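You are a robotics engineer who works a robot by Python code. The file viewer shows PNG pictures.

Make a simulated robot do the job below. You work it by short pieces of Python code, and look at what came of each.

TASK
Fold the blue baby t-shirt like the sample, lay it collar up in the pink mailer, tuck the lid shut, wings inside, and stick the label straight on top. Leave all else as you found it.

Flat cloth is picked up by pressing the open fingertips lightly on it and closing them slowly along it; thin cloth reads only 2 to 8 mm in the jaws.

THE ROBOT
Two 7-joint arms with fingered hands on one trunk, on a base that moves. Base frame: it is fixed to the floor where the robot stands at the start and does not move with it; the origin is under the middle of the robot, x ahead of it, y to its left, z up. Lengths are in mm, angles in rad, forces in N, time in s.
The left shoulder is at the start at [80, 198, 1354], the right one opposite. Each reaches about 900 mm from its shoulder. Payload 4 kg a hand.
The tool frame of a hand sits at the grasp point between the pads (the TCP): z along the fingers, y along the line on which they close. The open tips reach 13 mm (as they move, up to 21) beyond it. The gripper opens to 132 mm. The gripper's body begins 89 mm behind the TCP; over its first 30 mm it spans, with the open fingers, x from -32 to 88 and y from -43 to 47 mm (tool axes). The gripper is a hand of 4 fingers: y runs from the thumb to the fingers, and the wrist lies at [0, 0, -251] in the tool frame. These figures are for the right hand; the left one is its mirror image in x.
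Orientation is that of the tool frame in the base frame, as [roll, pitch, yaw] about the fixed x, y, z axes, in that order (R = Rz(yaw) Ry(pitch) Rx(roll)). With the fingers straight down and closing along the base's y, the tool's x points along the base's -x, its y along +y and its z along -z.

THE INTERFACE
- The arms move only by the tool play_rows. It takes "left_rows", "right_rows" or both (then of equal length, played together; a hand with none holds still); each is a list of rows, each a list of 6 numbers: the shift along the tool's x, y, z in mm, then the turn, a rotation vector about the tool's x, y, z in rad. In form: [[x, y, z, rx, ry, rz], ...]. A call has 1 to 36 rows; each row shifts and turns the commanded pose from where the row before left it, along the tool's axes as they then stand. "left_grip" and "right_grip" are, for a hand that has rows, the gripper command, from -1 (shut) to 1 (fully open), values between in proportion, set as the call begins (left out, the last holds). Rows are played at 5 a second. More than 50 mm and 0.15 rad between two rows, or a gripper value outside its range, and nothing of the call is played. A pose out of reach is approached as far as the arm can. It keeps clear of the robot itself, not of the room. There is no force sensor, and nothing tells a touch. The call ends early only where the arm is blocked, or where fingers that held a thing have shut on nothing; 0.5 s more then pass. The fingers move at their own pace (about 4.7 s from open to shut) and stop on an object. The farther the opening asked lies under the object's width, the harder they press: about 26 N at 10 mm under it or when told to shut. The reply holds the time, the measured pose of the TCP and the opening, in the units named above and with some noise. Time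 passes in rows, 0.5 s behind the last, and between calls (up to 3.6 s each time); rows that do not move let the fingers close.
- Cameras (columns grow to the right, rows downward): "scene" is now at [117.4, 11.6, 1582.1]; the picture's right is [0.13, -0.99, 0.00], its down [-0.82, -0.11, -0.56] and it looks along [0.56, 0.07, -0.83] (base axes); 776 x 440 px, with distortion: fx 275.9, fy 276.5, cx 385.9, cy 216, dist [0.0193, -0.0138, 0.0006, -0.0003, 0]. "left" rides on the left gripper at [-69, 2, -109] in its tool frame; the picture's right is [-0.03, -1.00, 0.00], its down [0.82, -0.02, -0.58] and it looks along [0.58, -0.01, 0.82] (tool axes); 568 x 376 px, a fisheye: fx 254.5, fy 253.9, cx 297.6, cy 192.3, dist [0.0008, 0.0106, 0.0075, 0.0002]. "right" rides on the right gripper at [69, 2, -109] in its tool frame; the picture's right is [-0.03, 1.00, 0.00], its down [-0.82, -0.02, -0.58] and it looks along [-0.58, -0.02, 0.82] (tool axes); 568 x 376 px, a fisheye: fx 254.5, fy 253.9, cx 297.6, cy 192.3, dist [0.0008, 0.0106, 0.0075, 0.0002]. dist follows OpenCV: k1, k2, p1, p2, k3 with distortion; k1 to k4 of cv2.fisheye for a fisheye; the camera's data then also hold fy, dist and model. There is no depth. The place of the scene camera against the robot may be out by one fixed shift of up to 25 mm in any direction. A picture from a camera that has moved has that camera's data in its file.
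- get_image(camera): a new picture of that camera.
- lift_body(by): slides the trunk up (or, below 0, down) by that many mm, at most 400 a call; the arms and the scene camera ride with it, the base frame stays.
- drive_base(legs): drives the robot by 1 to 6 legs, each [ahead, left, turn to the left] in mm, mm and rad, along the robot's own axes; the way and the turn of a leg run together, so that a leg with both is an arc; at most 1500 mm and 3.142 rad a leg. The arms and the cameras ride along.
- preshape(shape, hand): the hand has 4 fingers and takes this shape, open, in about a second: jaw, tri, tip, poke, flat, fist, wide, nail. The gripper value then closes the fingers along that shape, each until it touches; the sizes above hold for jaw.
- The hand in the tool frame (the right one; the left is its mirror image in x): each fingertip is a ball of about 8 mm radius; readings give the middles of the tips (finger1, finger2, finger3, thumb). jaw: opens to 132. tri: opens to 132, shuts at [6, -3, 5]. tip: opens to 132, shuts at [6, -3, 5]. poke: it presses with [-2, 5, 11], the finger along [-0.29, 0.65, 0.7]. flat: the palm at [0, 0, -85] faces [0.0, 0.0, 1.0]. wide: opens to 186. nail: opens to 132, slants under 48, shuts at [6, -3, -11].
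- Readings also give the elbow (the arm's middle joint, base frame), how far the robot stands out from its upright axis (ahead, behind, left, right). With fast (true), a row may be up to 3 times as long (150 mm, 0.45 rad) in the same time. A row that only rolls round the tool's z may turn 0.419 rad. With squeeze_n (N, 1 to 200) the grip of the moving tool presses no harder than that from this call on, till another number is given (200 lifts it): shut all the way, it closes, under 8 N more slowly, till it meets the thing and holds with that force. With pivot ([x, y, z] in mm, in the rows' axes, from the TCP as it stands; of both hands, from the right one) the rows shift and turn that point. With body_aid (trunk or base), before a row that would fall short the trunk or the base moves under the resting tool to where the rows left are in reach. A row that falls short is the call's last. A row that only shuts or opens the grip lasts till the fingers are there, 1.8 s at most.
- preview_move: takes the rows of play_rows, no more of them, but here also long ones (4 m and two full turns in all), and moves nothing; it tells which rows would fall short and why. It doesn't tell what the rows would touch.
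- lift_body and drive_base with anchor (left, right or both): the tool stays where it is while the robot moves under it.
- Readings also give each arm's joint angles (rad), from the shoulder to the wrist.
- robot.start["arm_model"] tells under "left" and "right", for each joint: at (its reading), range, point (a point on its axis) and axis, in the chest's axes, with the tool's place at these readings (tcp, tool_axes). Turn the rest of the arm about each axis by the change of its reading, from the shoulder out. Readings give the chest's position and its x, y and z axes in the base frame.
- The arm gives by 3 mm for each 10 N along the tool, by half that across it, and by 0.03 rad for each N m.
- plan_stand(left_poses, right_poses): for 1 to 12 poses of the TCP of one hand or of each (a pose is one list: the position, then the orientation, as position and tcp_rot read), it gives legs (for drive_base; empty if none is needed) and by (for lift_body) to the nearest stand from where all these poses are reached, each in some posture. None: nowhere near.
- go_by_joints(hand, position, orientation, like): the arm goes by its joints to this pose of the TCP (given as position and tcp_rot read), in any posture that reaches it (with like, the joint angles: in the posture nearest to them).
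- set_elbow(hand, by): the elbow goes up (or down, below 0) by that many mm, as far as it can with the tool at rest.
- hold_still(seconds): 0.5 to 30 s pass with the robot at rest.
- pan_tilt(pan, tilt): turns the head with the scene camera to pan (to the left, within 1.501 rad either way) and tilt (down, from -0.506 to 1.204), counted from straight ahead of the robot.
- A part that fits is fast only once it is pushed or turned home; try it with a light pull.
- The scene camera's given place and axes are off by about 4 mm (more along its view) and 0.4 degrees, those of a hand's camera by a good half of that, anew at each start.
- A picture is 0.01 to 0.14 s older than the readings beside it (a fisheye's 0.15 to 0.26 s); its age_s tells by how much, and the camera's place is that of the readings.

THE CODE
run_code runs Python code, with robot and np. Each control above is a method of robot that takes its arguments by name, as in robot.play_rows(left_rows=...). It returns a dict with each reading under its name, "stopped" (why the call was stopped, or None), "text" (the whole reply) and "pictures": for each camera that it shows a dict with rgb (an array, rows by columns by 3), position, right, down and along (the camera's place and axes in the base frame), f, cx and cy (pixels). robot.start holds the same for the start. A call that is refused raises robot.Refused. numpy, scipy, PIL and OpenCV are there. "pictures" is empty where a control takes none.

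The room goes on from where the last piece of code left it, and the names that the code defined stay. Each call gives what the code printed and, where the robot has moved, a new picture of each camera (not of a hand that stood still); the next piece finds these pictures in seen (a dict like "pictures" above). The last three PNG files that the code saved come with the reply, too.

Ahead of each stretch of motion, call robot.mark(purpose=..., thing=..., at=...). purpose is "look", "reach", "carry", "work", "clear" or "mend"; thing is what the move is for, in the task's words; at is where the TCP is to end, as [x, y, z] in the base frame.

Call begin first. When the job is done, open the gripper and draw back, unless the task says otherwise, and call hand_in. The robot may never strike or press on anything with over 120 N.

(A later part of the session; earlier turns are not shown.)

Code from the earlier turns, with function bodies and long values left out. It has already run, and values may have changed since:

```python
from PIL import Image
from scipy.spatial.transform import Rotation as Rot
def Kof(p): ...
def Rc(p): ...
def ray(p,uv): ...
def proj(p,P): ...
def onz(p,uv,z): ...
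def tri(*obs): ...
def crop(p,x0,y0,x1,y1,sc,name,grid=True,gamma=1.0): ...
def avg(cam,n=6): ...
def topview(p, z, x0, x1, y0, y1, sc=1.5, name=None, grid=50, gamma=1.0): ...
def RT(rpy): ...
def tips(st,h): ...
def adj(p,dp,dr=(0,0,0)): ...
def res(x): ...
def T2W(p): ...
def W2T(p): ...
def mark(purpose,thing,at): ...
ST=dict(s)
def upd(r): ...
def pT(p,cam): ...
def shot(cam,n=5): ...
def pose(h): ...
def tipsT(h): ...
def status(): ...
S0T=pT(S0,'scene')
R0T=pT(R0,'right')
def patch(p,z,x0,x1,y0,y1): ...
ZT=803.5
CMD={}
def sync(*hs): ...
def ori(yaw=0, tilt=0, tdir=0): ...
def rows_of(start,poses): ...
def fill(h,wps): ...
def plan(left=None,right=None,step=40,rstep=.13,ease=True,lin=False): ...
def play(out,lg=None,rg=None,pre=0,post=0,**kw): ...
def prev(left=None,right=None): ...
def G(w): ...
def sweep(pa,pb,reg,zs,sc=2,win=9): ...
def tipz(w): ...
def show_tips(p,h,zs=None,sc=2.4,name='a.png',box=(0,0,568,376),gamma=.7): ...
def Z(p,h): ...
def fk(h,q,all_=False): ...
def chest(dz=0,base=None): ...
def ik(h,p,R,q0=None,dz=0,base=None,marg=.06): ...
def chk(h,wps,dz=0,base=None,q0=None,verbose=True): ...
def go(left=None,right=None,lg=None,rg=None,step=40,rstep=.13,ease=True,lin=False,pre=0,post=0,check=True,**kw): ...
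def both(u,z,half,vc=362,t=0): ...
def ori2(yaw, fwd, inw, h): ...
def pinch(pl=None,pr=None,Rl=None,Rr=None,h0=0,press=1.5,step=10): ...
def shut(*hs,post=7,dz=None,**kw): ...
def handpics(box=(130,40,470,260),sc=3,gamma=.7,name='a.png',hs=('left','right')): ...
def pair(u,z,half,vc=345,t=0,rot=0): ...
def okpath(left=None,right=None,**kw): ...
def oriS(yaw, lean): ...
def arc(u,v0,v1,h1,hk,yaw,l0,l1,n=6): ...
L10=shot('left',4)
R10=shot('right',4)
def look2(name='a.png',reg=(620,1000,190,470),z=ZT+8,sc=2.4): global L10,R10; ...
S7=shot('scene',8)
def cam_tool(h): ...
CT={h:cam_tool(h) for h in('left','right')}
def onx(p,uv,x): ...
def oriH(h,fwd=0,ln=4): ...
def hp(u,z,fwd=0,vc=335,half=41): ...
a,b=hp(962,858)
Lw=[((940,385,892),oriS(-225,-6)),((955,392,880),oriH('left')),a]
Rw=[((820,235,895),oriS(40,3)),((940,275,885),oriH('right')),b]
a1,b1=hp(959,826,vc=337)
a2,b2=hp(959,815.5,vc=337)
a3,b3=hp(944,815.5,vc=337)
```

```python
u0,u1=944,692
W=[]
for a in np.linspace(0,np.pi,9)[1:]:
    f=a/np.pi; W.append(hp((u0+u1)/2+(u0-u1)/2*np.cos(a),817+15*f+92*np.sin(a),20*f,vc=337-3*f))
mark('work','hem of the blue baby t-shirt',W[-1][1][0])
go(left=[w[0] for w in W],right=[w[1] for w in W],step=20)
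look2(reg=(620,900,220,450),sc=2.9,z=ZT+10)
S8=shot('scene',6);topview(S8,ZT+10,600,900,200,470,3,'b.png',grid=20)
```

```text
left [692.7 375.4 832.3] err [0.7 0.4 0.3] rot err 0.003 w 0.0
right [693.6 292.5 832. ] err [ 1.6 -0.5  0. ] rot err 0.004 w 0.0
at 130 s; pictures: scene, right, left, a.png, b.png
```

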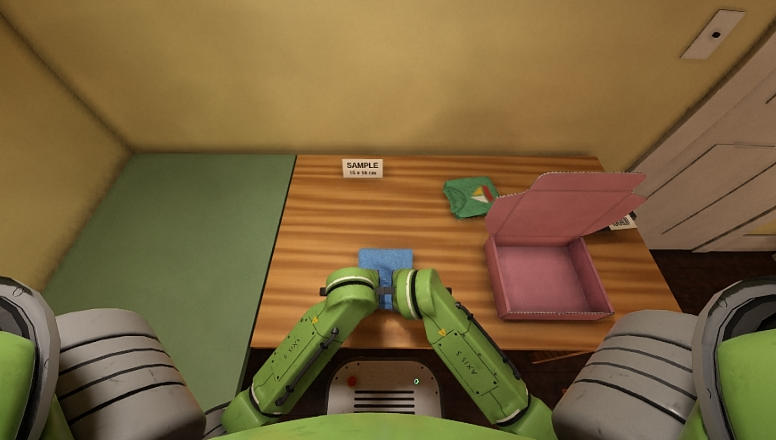

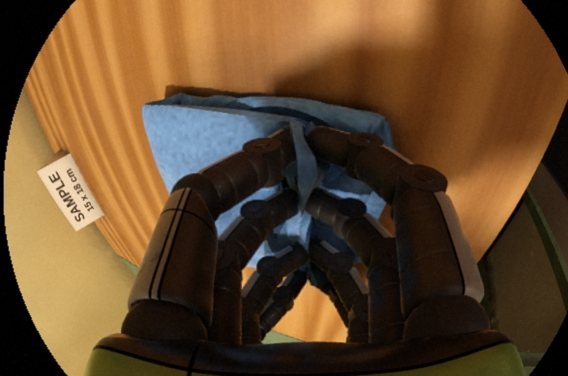

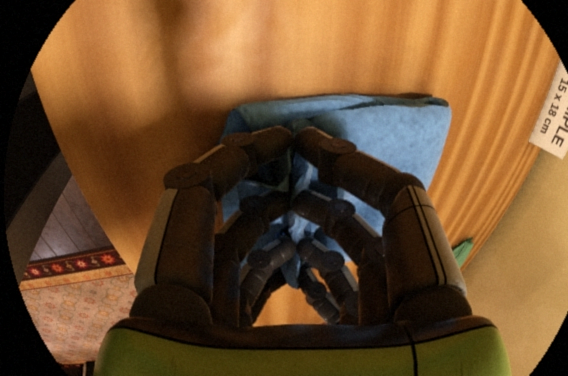

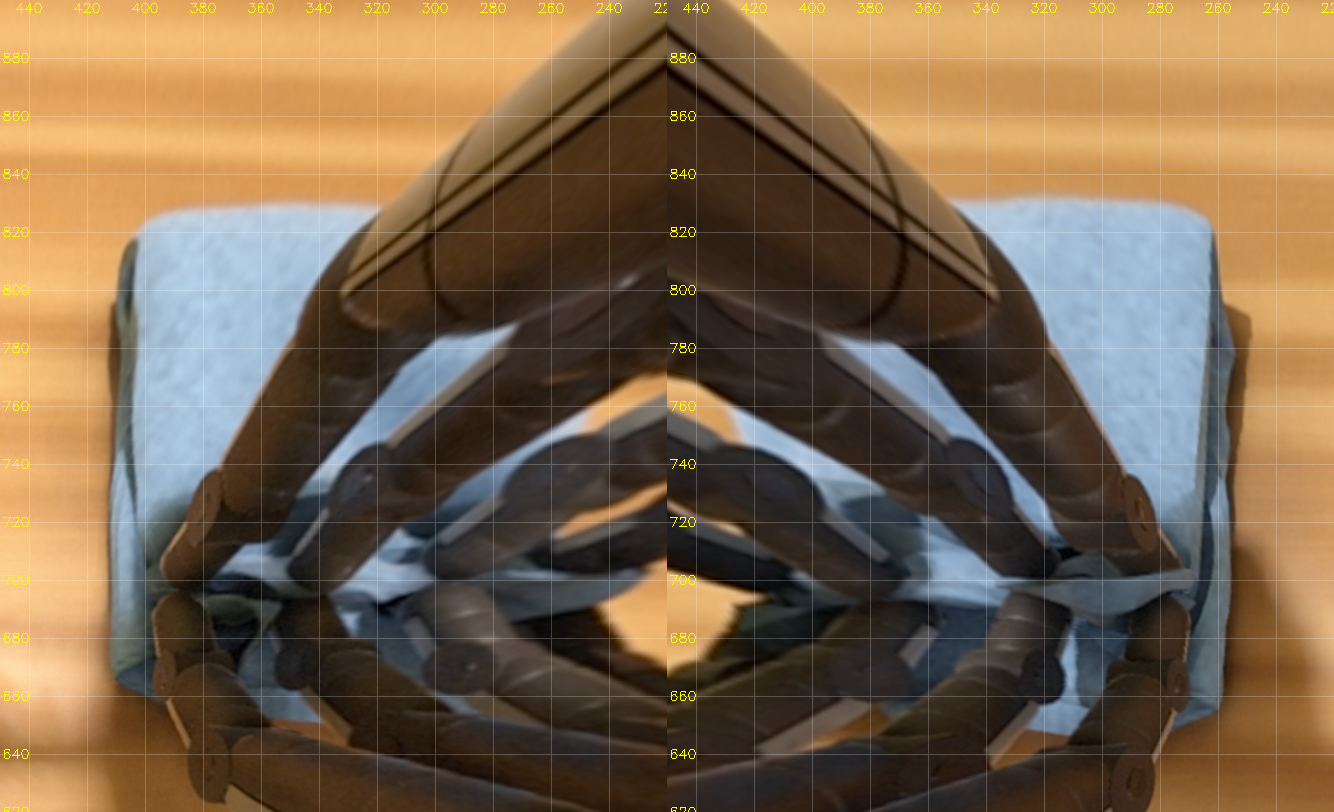

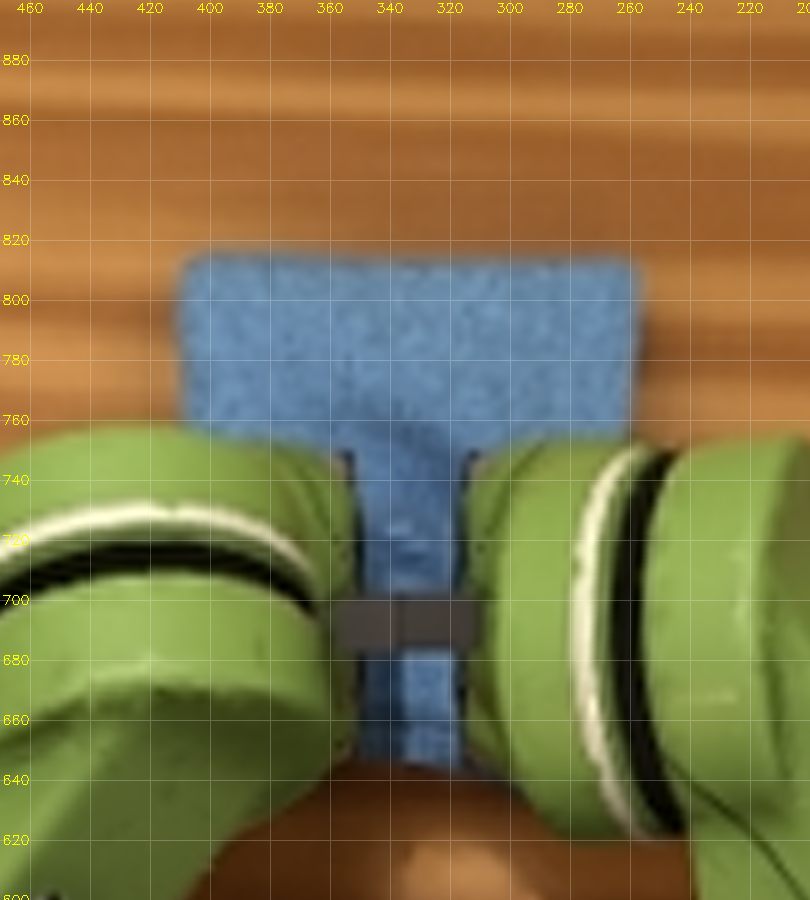

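```python
mark('clear','hem of the blue baby t-shirt',(720,215,900))
a,b=hp(692,830,10,vc=334)
go(left=[a],right=[b],lg=G(26),rg=G(26),step=1.2,rstep=.045,ease=False,check=False)
W=[hp(674,833,10,vc=334),hp(668,855,10,vc=334),hp(700,895,8,vc=334,half=75),hp(770,905,0,vc=334,half=135)]
go(left=[w[0] for w in W],right=[w[1] for w in W],step=14)
look2(reg=(610,880,220,450),sc=2.9,z=ZT+15)
S8=shot('scene',10);topview(S8,ZT+15,600,880,200,470,3.5,'b.png',grid=20)
Image.fromarray(np.vstack([crop(p,120,20,500,270,2.8,None,gamma=.7) for p in(L10,R10)])).save('c.png')
```

```text
left [693.1 375.4 829.6] err [ 1.1  0.4 -0.4] rot err 0.003 w 21.3
right [693.9 292.4 829.3] err [ 1.9 -0.6 -0.7] rot err 0.002 w 21.9
left [771.9 469.  905.2] err [1.9 0.  0.2] rot err 0.002 w 25.9
right [772.5 198.5 903.9] err [ 2.5 -0.5 -1.1] rot err 0.003 w 24.3
at 135 s; pictures: scene, right, left, a.png, b.png, c.png
```

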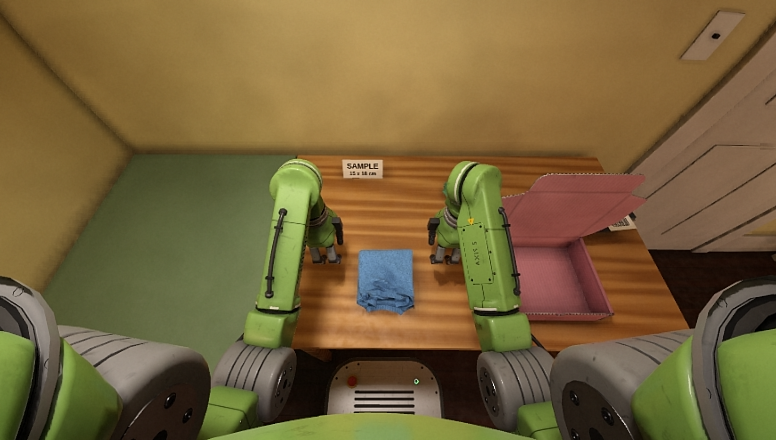

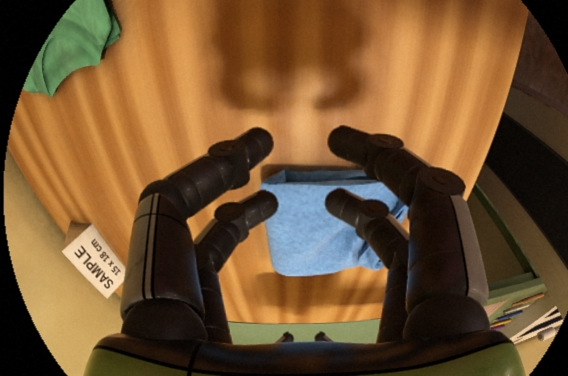

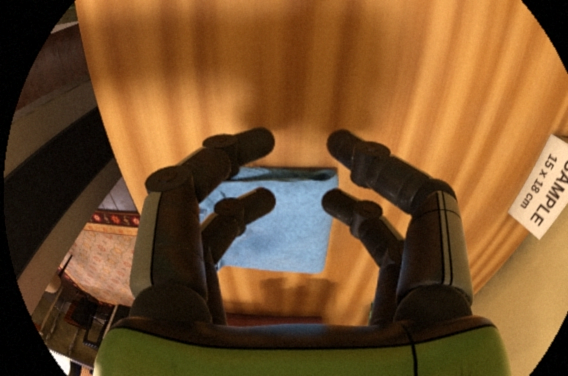

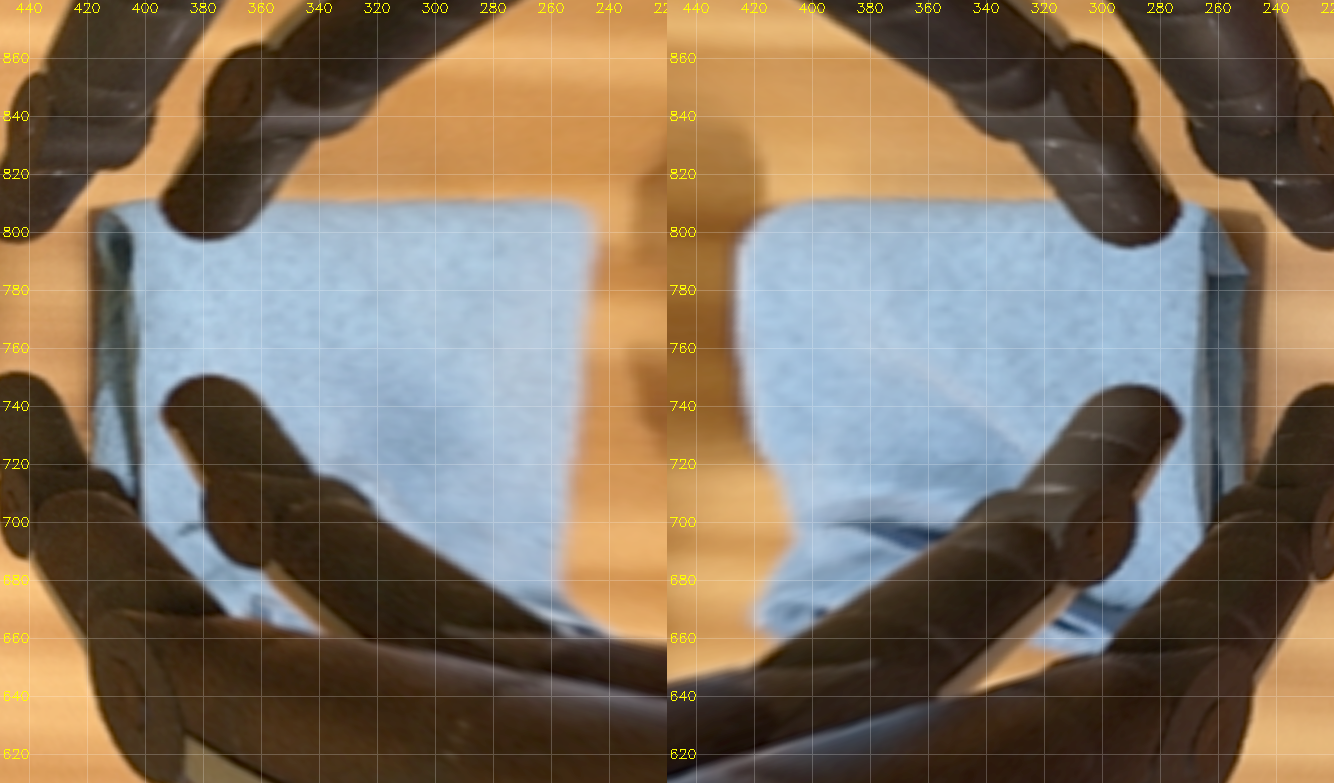

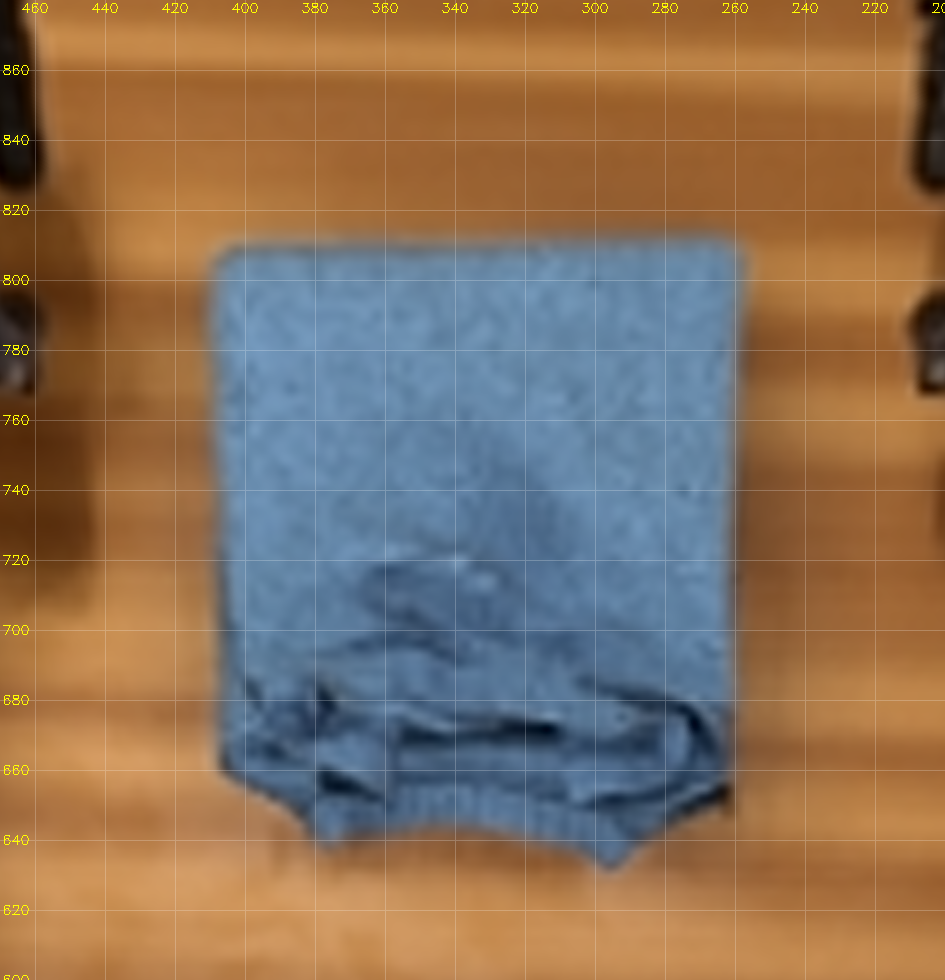

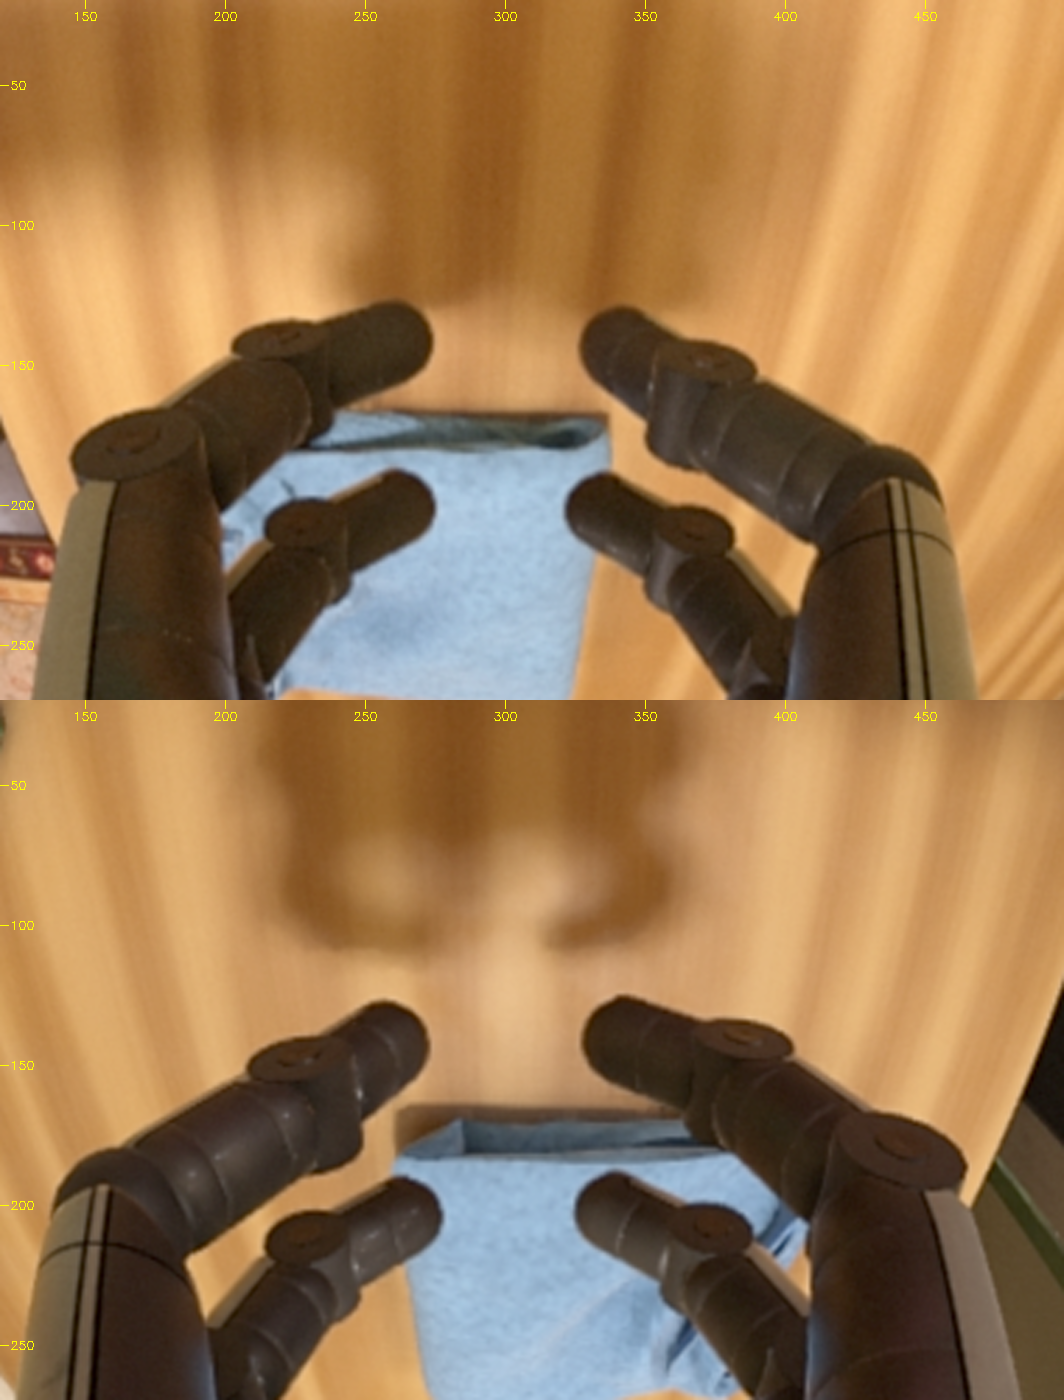

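```python
pk={'FLtop':((413.7,207.5),(506.2,312.1)),'FLbot':((412.5,217.5),(505.6,319.5)),'BLtop':((424.5,164),(489.9,235.9)),'notch':((453.5,216.8),(560.5,314.5)),
'wingL_out':((417.5,120),(495.9,197.1)),'wingL_in':((435.7,117.5),(525.6,192.6)),'flapL':((437.8,115.7),(529.3,190)),'flapR':((512,126.5),(632.6,190.7)),'wingR_in':((512,128.3),(631.6,193.2)),'wingR_out':((528.2,137.3),(648,198.4)),
'flapTopL':((446,99.8),(548,172.6)),'labelFR':((541.6,176),(637,227)),'labelFL':((518.6,174),(610.5,230))}
for k,(a,b) in pk.items():
    X,e=tri((S0T,a),(S7,b)); print(k,X,np.round(e,1))
print('top z=868.5',onz(S7,[(506.2,312.1),(614.5,313.5),(581.6,235.9),(489.9,235.9)],868.5))
print('bottom',onz(S7,[(505.6,319.5),(596.6,319.8)],ZT), onz(S7,[(567,246),(590.5,310)],ZT+3))
print('R0 top',onz(R0T,[(398,273.5),(201,264.5),(354,337.5),(224,331)],868.5),onz(R0T,[(386,238),(213,229)],ZT))
```

```text
FLtop [627.3  49.1 862.5] [0.2 0.2]
FLbot [614.6  44.5 829.5] [1.2 1.6]
BLtop [830.2  45.3 860.4] [0.1 0.1]
notch [624.1 -79.8 856.9] [0.4 0.5]
wingL_out [ 829.8   88.7 1040.6] [0.3 0.4]
wingL_in [ 825.3   34.3 1062.2] [0.2 0.3]
flapL [ 827.    28.9 1068.5] [0.1 0.2]
flapR [ 824.2 -185.3 1069.8] [0.1 0.2]
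wingR_in [ 822.4 -186.8 1064.5] [0.4 0.5]
wingR_out [ 826.1 -242.2 1040.2] [0.1 0.2]
flapTopL [ 829.5   14.4 1120.7] [0.3 0.4]
labelFR [ 850.1 -354.6  876. ] [0.1 0.1]
labelFL [ 840.7 -278.1  876.3] [0.2 0.3]
top z=868.5 [[ 625.5   52.1  868.5]
 [ 623.  -197.3  868.5]
 [ 826.1 -198.6  868.5]
 [ 825.7   48.9  868.5]]
bottom [[ 623.2   30.5  803.5]
 [ 623.1 -197.3  803.5]] [[ 826.6 -193.4  806.5]
 [ 646.3 -189.4  806.5]]
R0 top [[ 624.4   46.9  868.5]
 [ 624.1 -198.4  868.5]
 [ 830.    39.6  868.5]
 [ 824.3 -199.   868.5]] [[ 624.7   46.8  803.5]
 [ 625.5 -199.3  803.5]]
at 135 s; pictures: none, as the robot has not moved
```

```python
mark('reach','folded blue baby t-shirt',(806,334,815))
go(right=[((795,290,890),ori(90)),((806,334,862),ori(90))],left=[((775,510,905),oriH('left')),((775,545,905),ori(-270))],rg=G(29),step=28)
R14=shot('right',4);show_tips(R14,'right',box=(150,0,500,280),sc=3,name='b.png')
topview(R14,ZT+14,700,860,240,430,4,'a.png',grid=20,gamma=.7)
```

```text
left [776.8 544.8 904.9] err [ 1.8 -0.2 -0.1] rot err 0.005 w 25.9
right [807.4 333.4 861.3] err [ 1.4 -0.6 -0.7] rot err 0.003 w 27.8
at 137 s; pictures: scene, right, left, b.png, a.png
```

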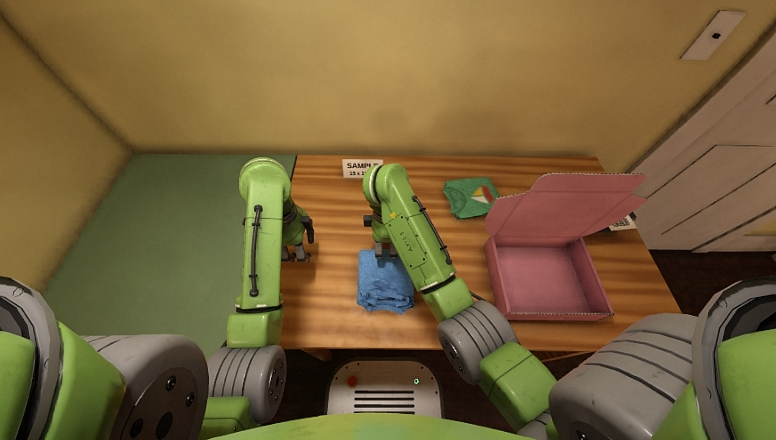

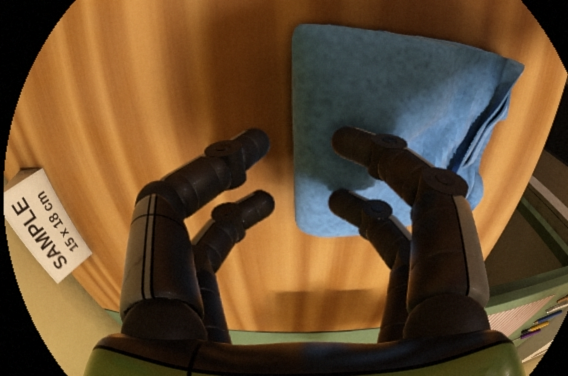

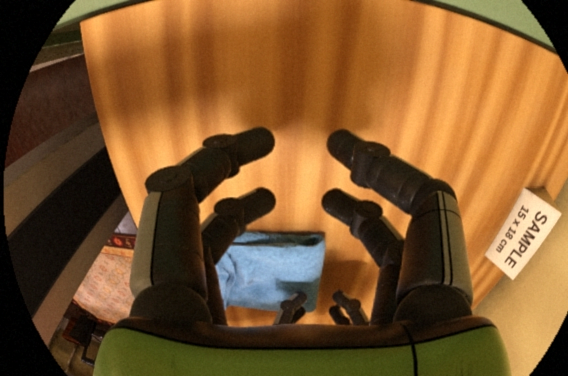

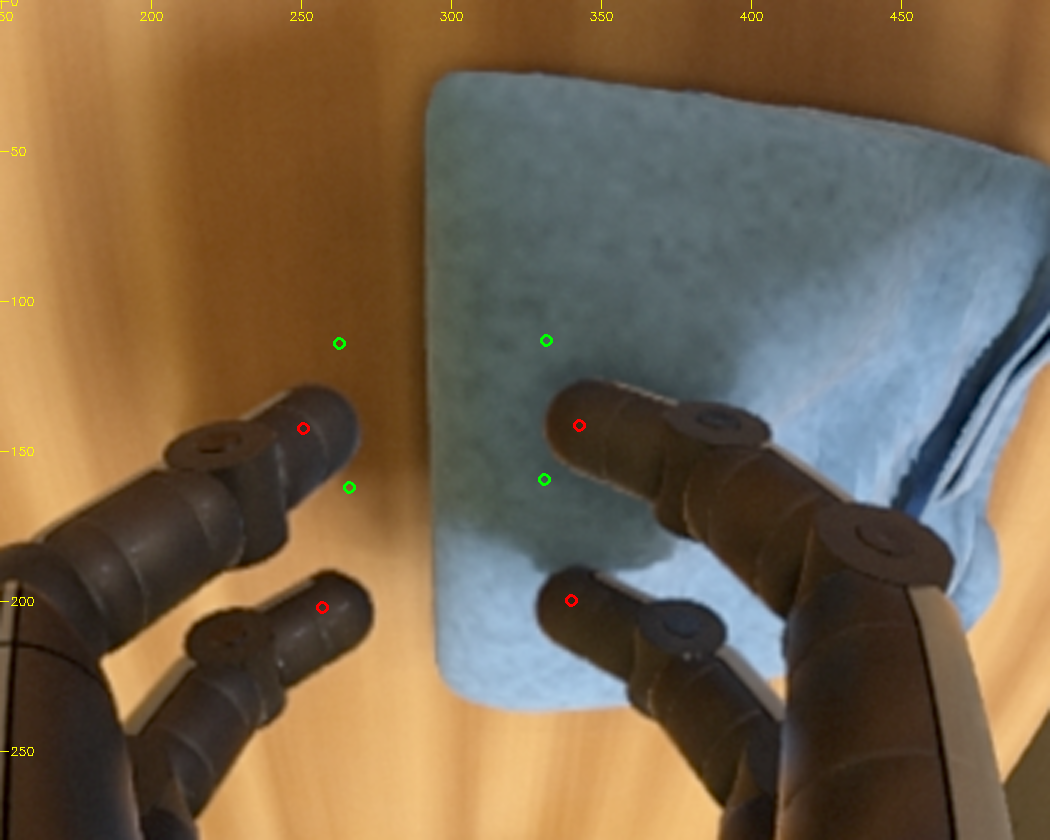

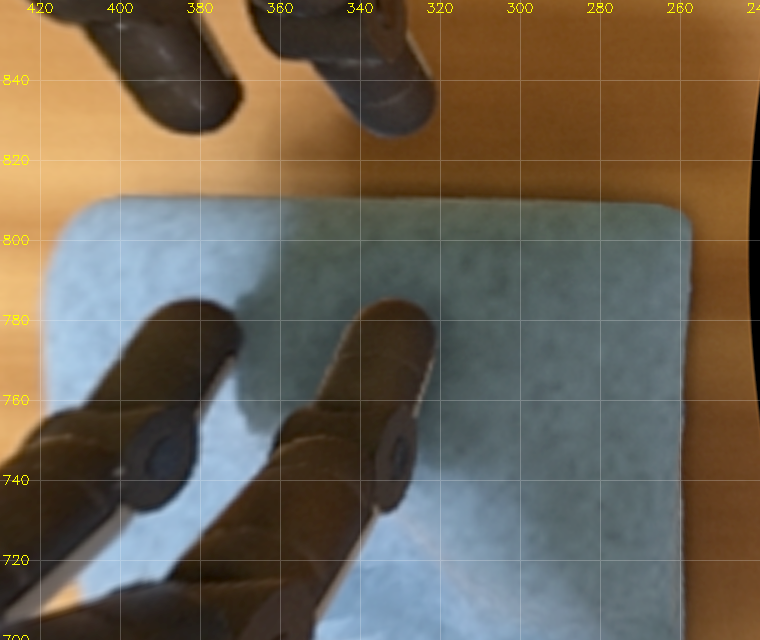

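```python
go(right=[(803,334,828),(803,334,815)],step=12)
Ra=shot('right',3)
go(right=[(789,334,815)],rg=-1,step=2.8,ease=False,post=4,check=False)
print(ST['right_fingertips'])
Rb=shot('right',3);Lb=shot('left',3)
Image.fromarray(np.vstack([crop(p,150,0,500,290,2.4,None,gamma=.6) for p in(Ra,Rb)])).save('a.png')
crop(Lb,210,210,380,330,6,'b.png',gamma=.7)
```

```text
right [805.5 334.3 818.4] err [2.5 0.3 3.4] rot err 0.005 w 28.4
right [793.1 334.5 818.5] err [4.1 0.5 3.5] rot err 0.010 w 0.0
[[17.8, 9.0, 6.1], [-17.3, 7.2, 3.3], [-18.3, -7.9, 6.1], [18.0, -5.6, 5.9]]
at 141 s; pictures: scene, right, a.png, b.png
```

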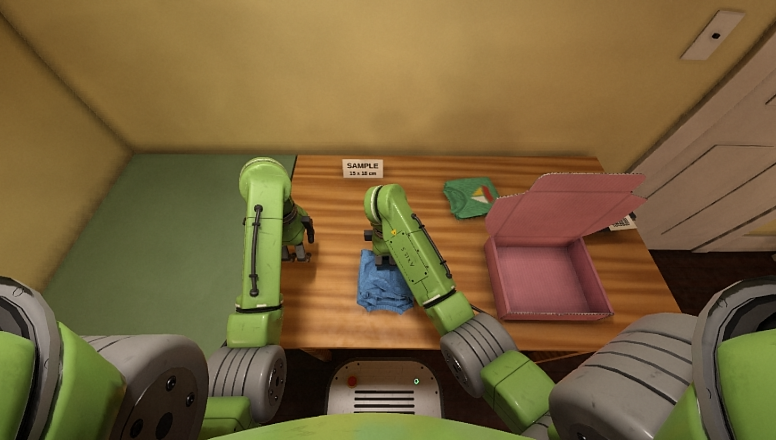

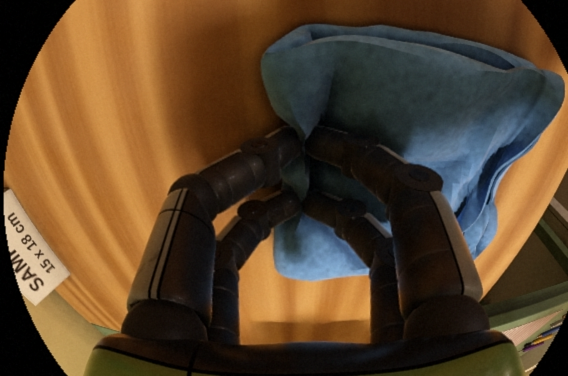

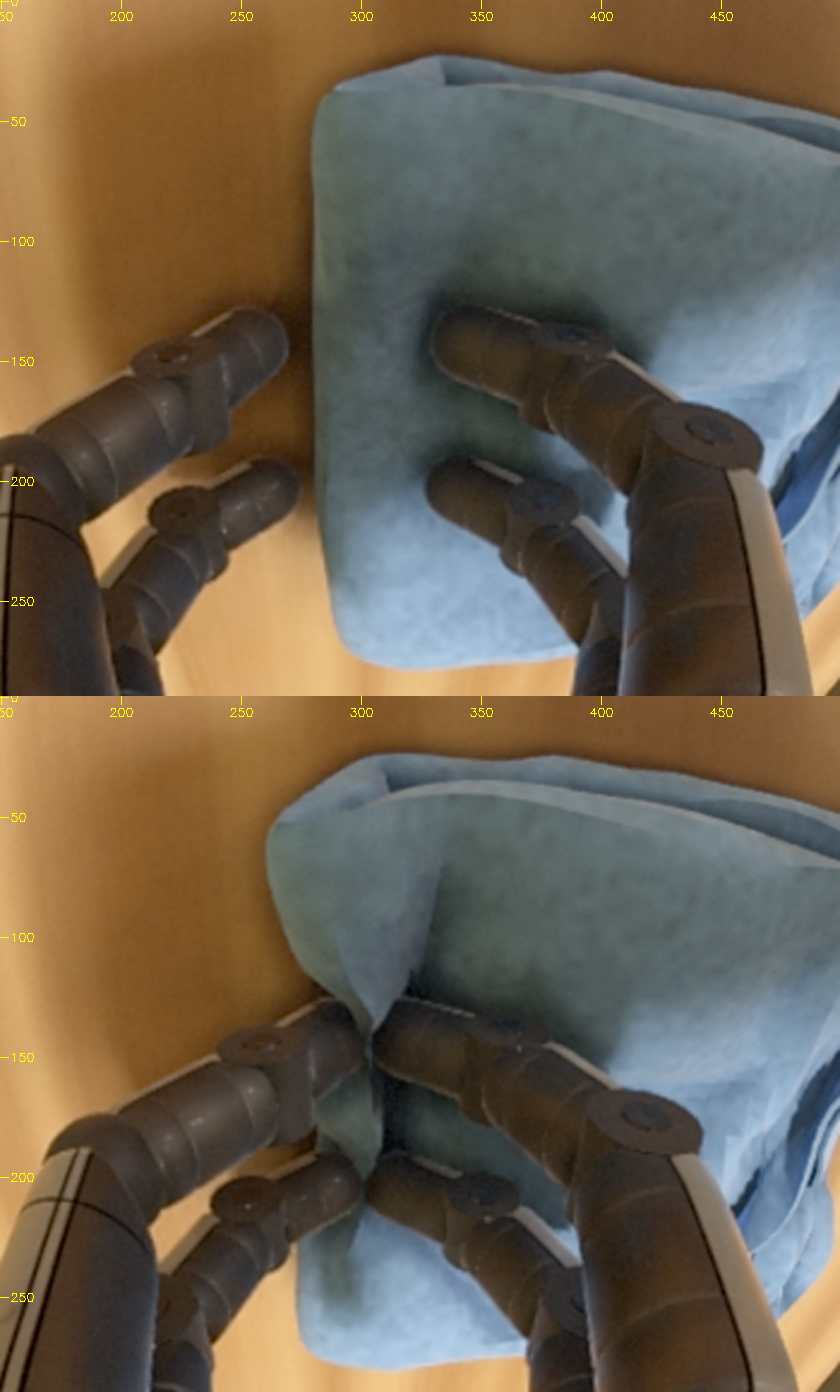

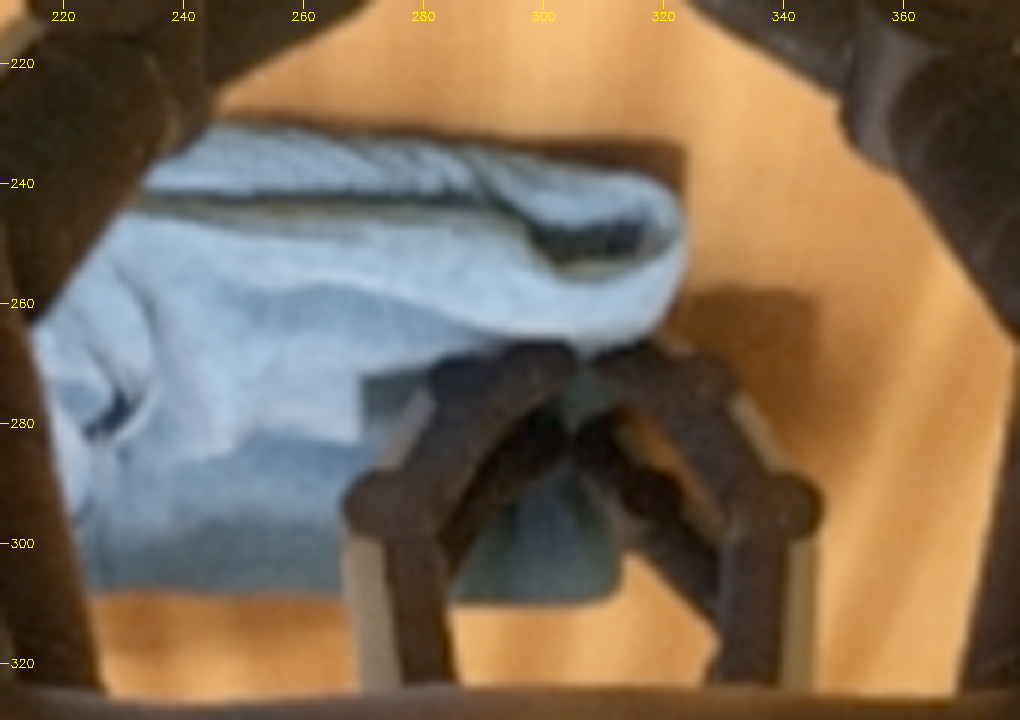

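```python
mark('carry','folded blue baby t-shirt',(770,334,1045))
go(right=[(783,334,845),(755,334,900),(755,334,945)],step=16)
print(ST['right_fingertips'])
upd(robot.lift_body(by=100)); sync(); status()
print(ST['right_fingertips'])
Rb=shot('right',3);Lb=shot('left',3);S9=shot('scene',3)
crop(S9,310,190,450,320,7,'a.png')
```

```text
right [756.4 333.4 944.2] err [ 1.4 -0.6 -0.8] rot err 0.003 w 0.0
[[18.0, 8.8, 5.3], [-17.3, 7.2, 3.3], [-18.3, -7.9, 6.1], [18.0, -5.6, 5.9]]
left [ 777.5  544.6 1004.5] x [-0.0, -1.0, -0.0] z [0.0, 0.0, -1.0] w 25.9 jaw q [0.02, -0.66, 1.36, 1.28, 1.09, -2.63, -2.08]
right [ 757.3  333.2 1043.5] x [0.0, -1.0, -0.0] z [0.0, 0.0, -1.0] w 0.0 jaw q [-0.56, -0.57, 1.57, 1.01, 2.02, 2.67, -0.57]
base [369.8 337.6] -0.003 chest z 1401.8 t 145.6
[[18.0, 8.8, 5.3], [-17.3, 7.2, 3.3], [-18.3, -7.9, 6.1], [18.0, -5.6, 5.9]]
at 146 s; pictures: scene, right, left, a.png
```

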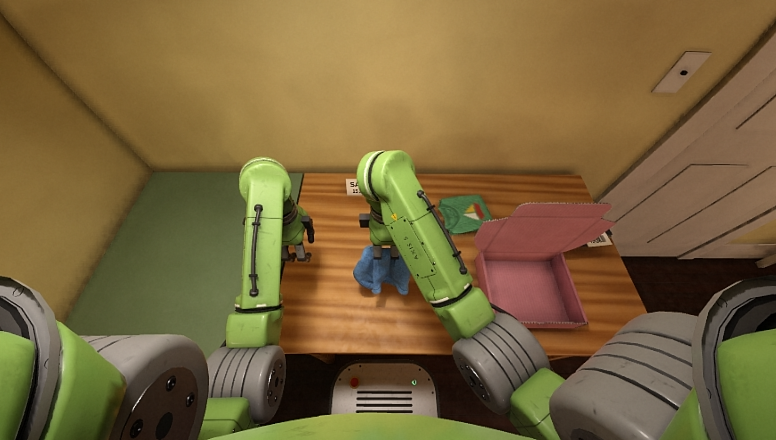

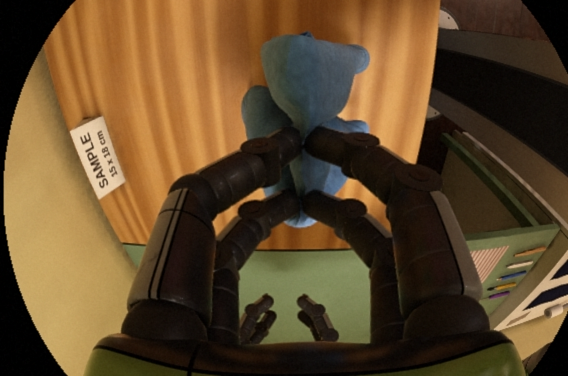

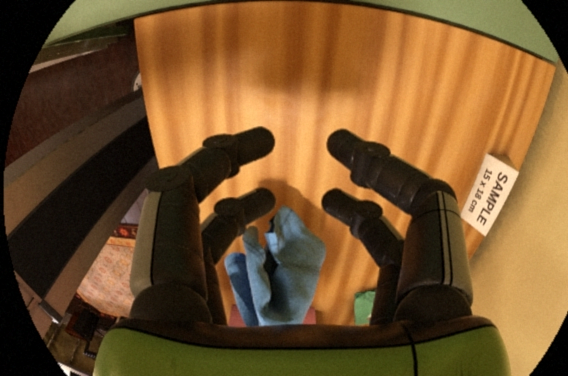

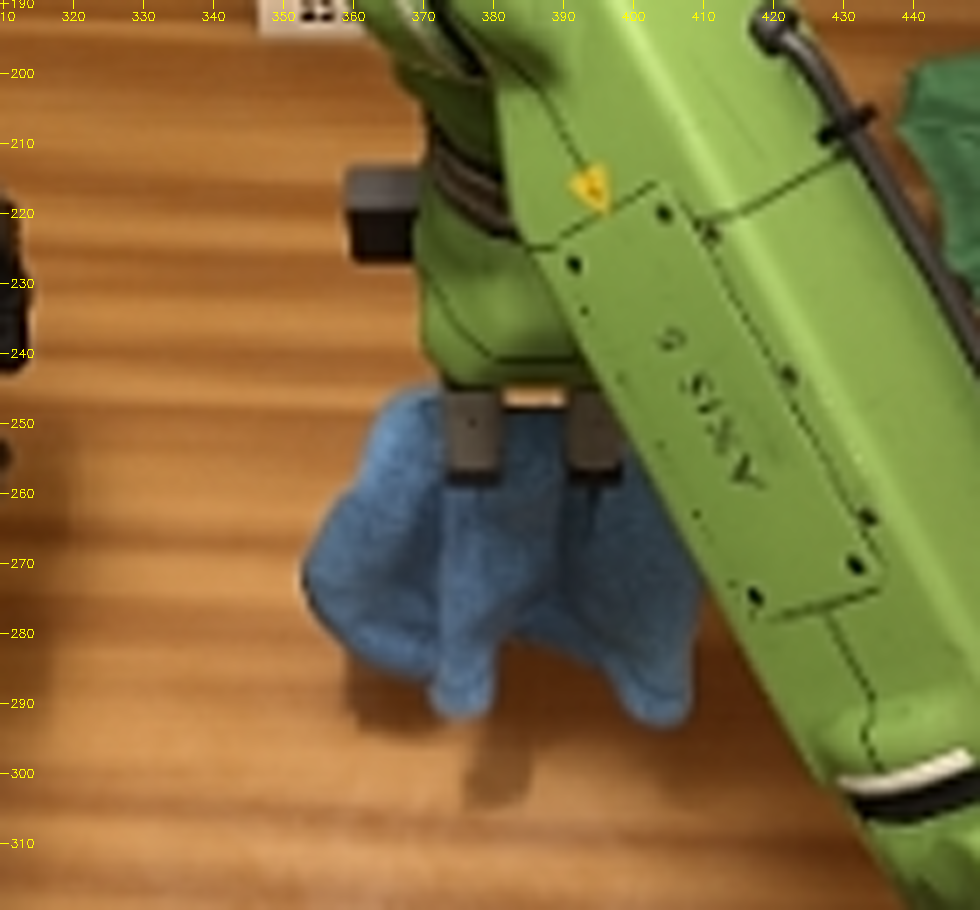

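```python
Rb=shot('right',1);Lb=shot('left',1)
crop(Rb,220,20,400,240,5,'a.png',gamma=.65);crop(Lb,205,190,345,330,7,'b.png',gamma=.65)
S9=shot('scene',1);crop(S9,335,230,425,310,10,'c.png',gamma=.8)
```

```text
at 149 s; pictures: a.png, b.png, c.png
```

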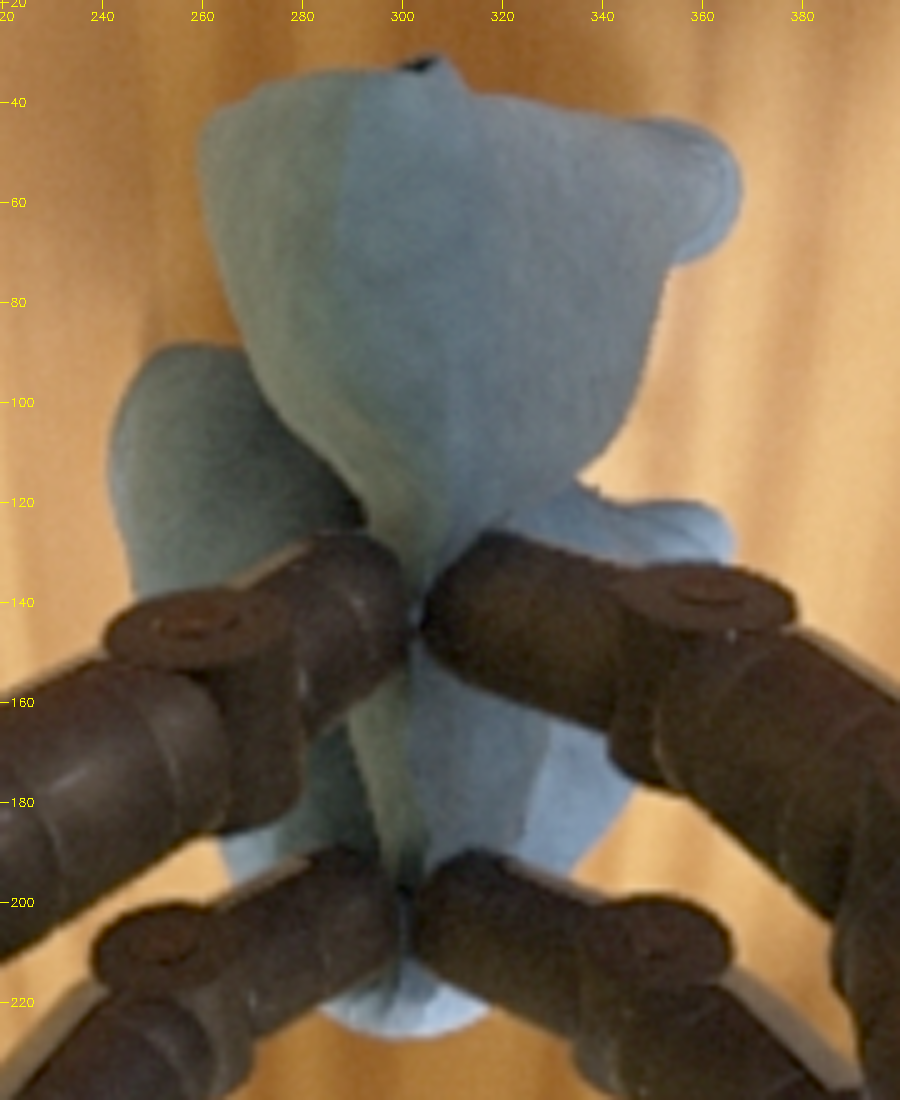

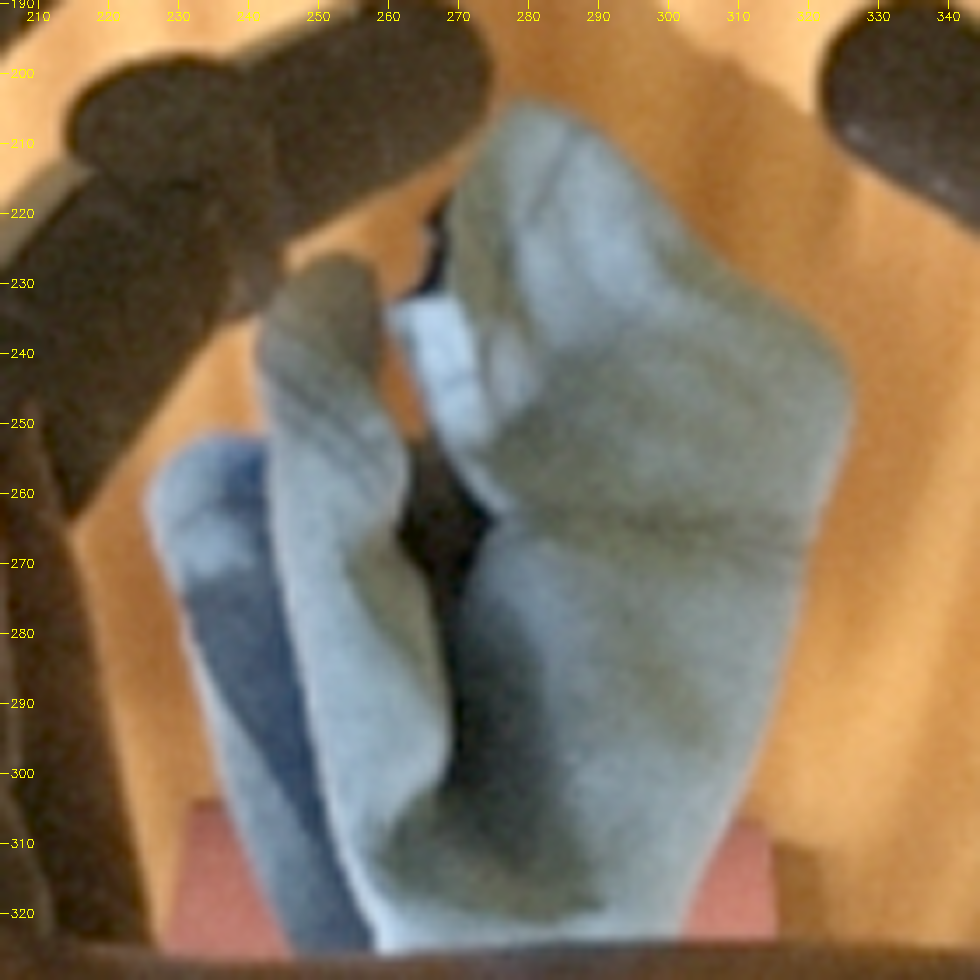

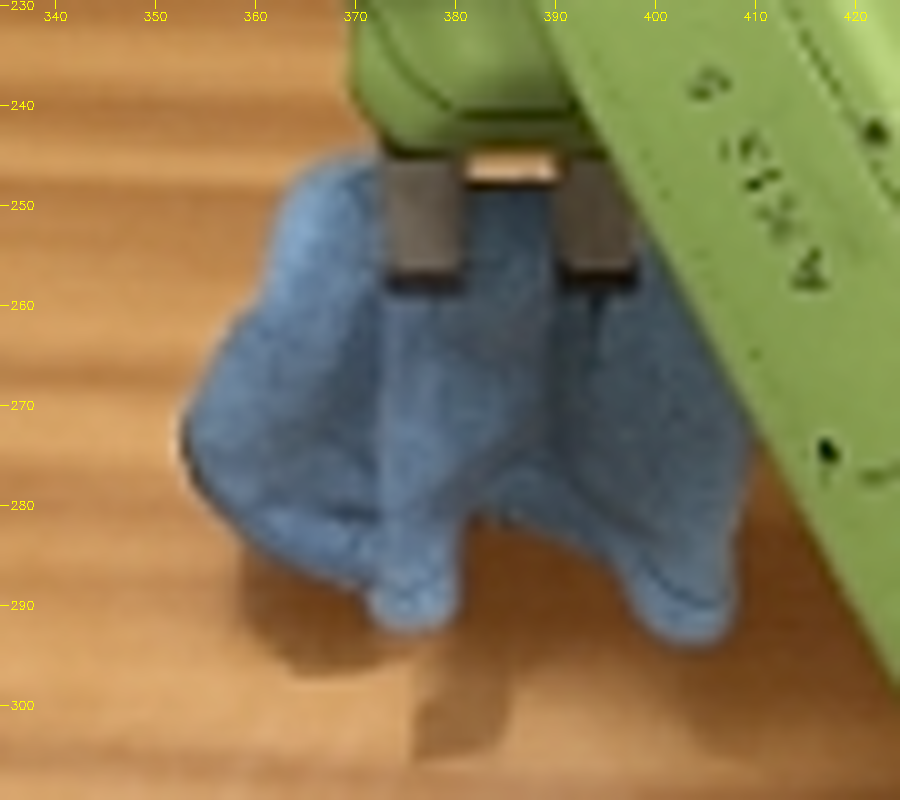

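```python
mark('mend','folded blue baby t-shirt',(830,334,822))
W=[((690,334,1020),ori(90,8)),((650,334,990),ori(90,12)),((672,334,962),ori(90,10)),((750,334,890),ori(90,4)),((812,334,835),ori(90,0)),((818,334,824),ori(90,0))]
go(right=W,step=16)
Rb=shot('right',2);Lb=shot('left',2);S9=shot('scene',4)
crop(Lb,150,170,370,330,6,'b.png',gamma=.7);crop(Rb,220,0,568,320,3,'a.png',gamma=.7)
```

```text
right [817.1 333.6 824.9] err [-0.9 -0.4  0.9] rot err 0.003 w 0.0
at 154 s; pictures: scene, right, b.png, a.png
```

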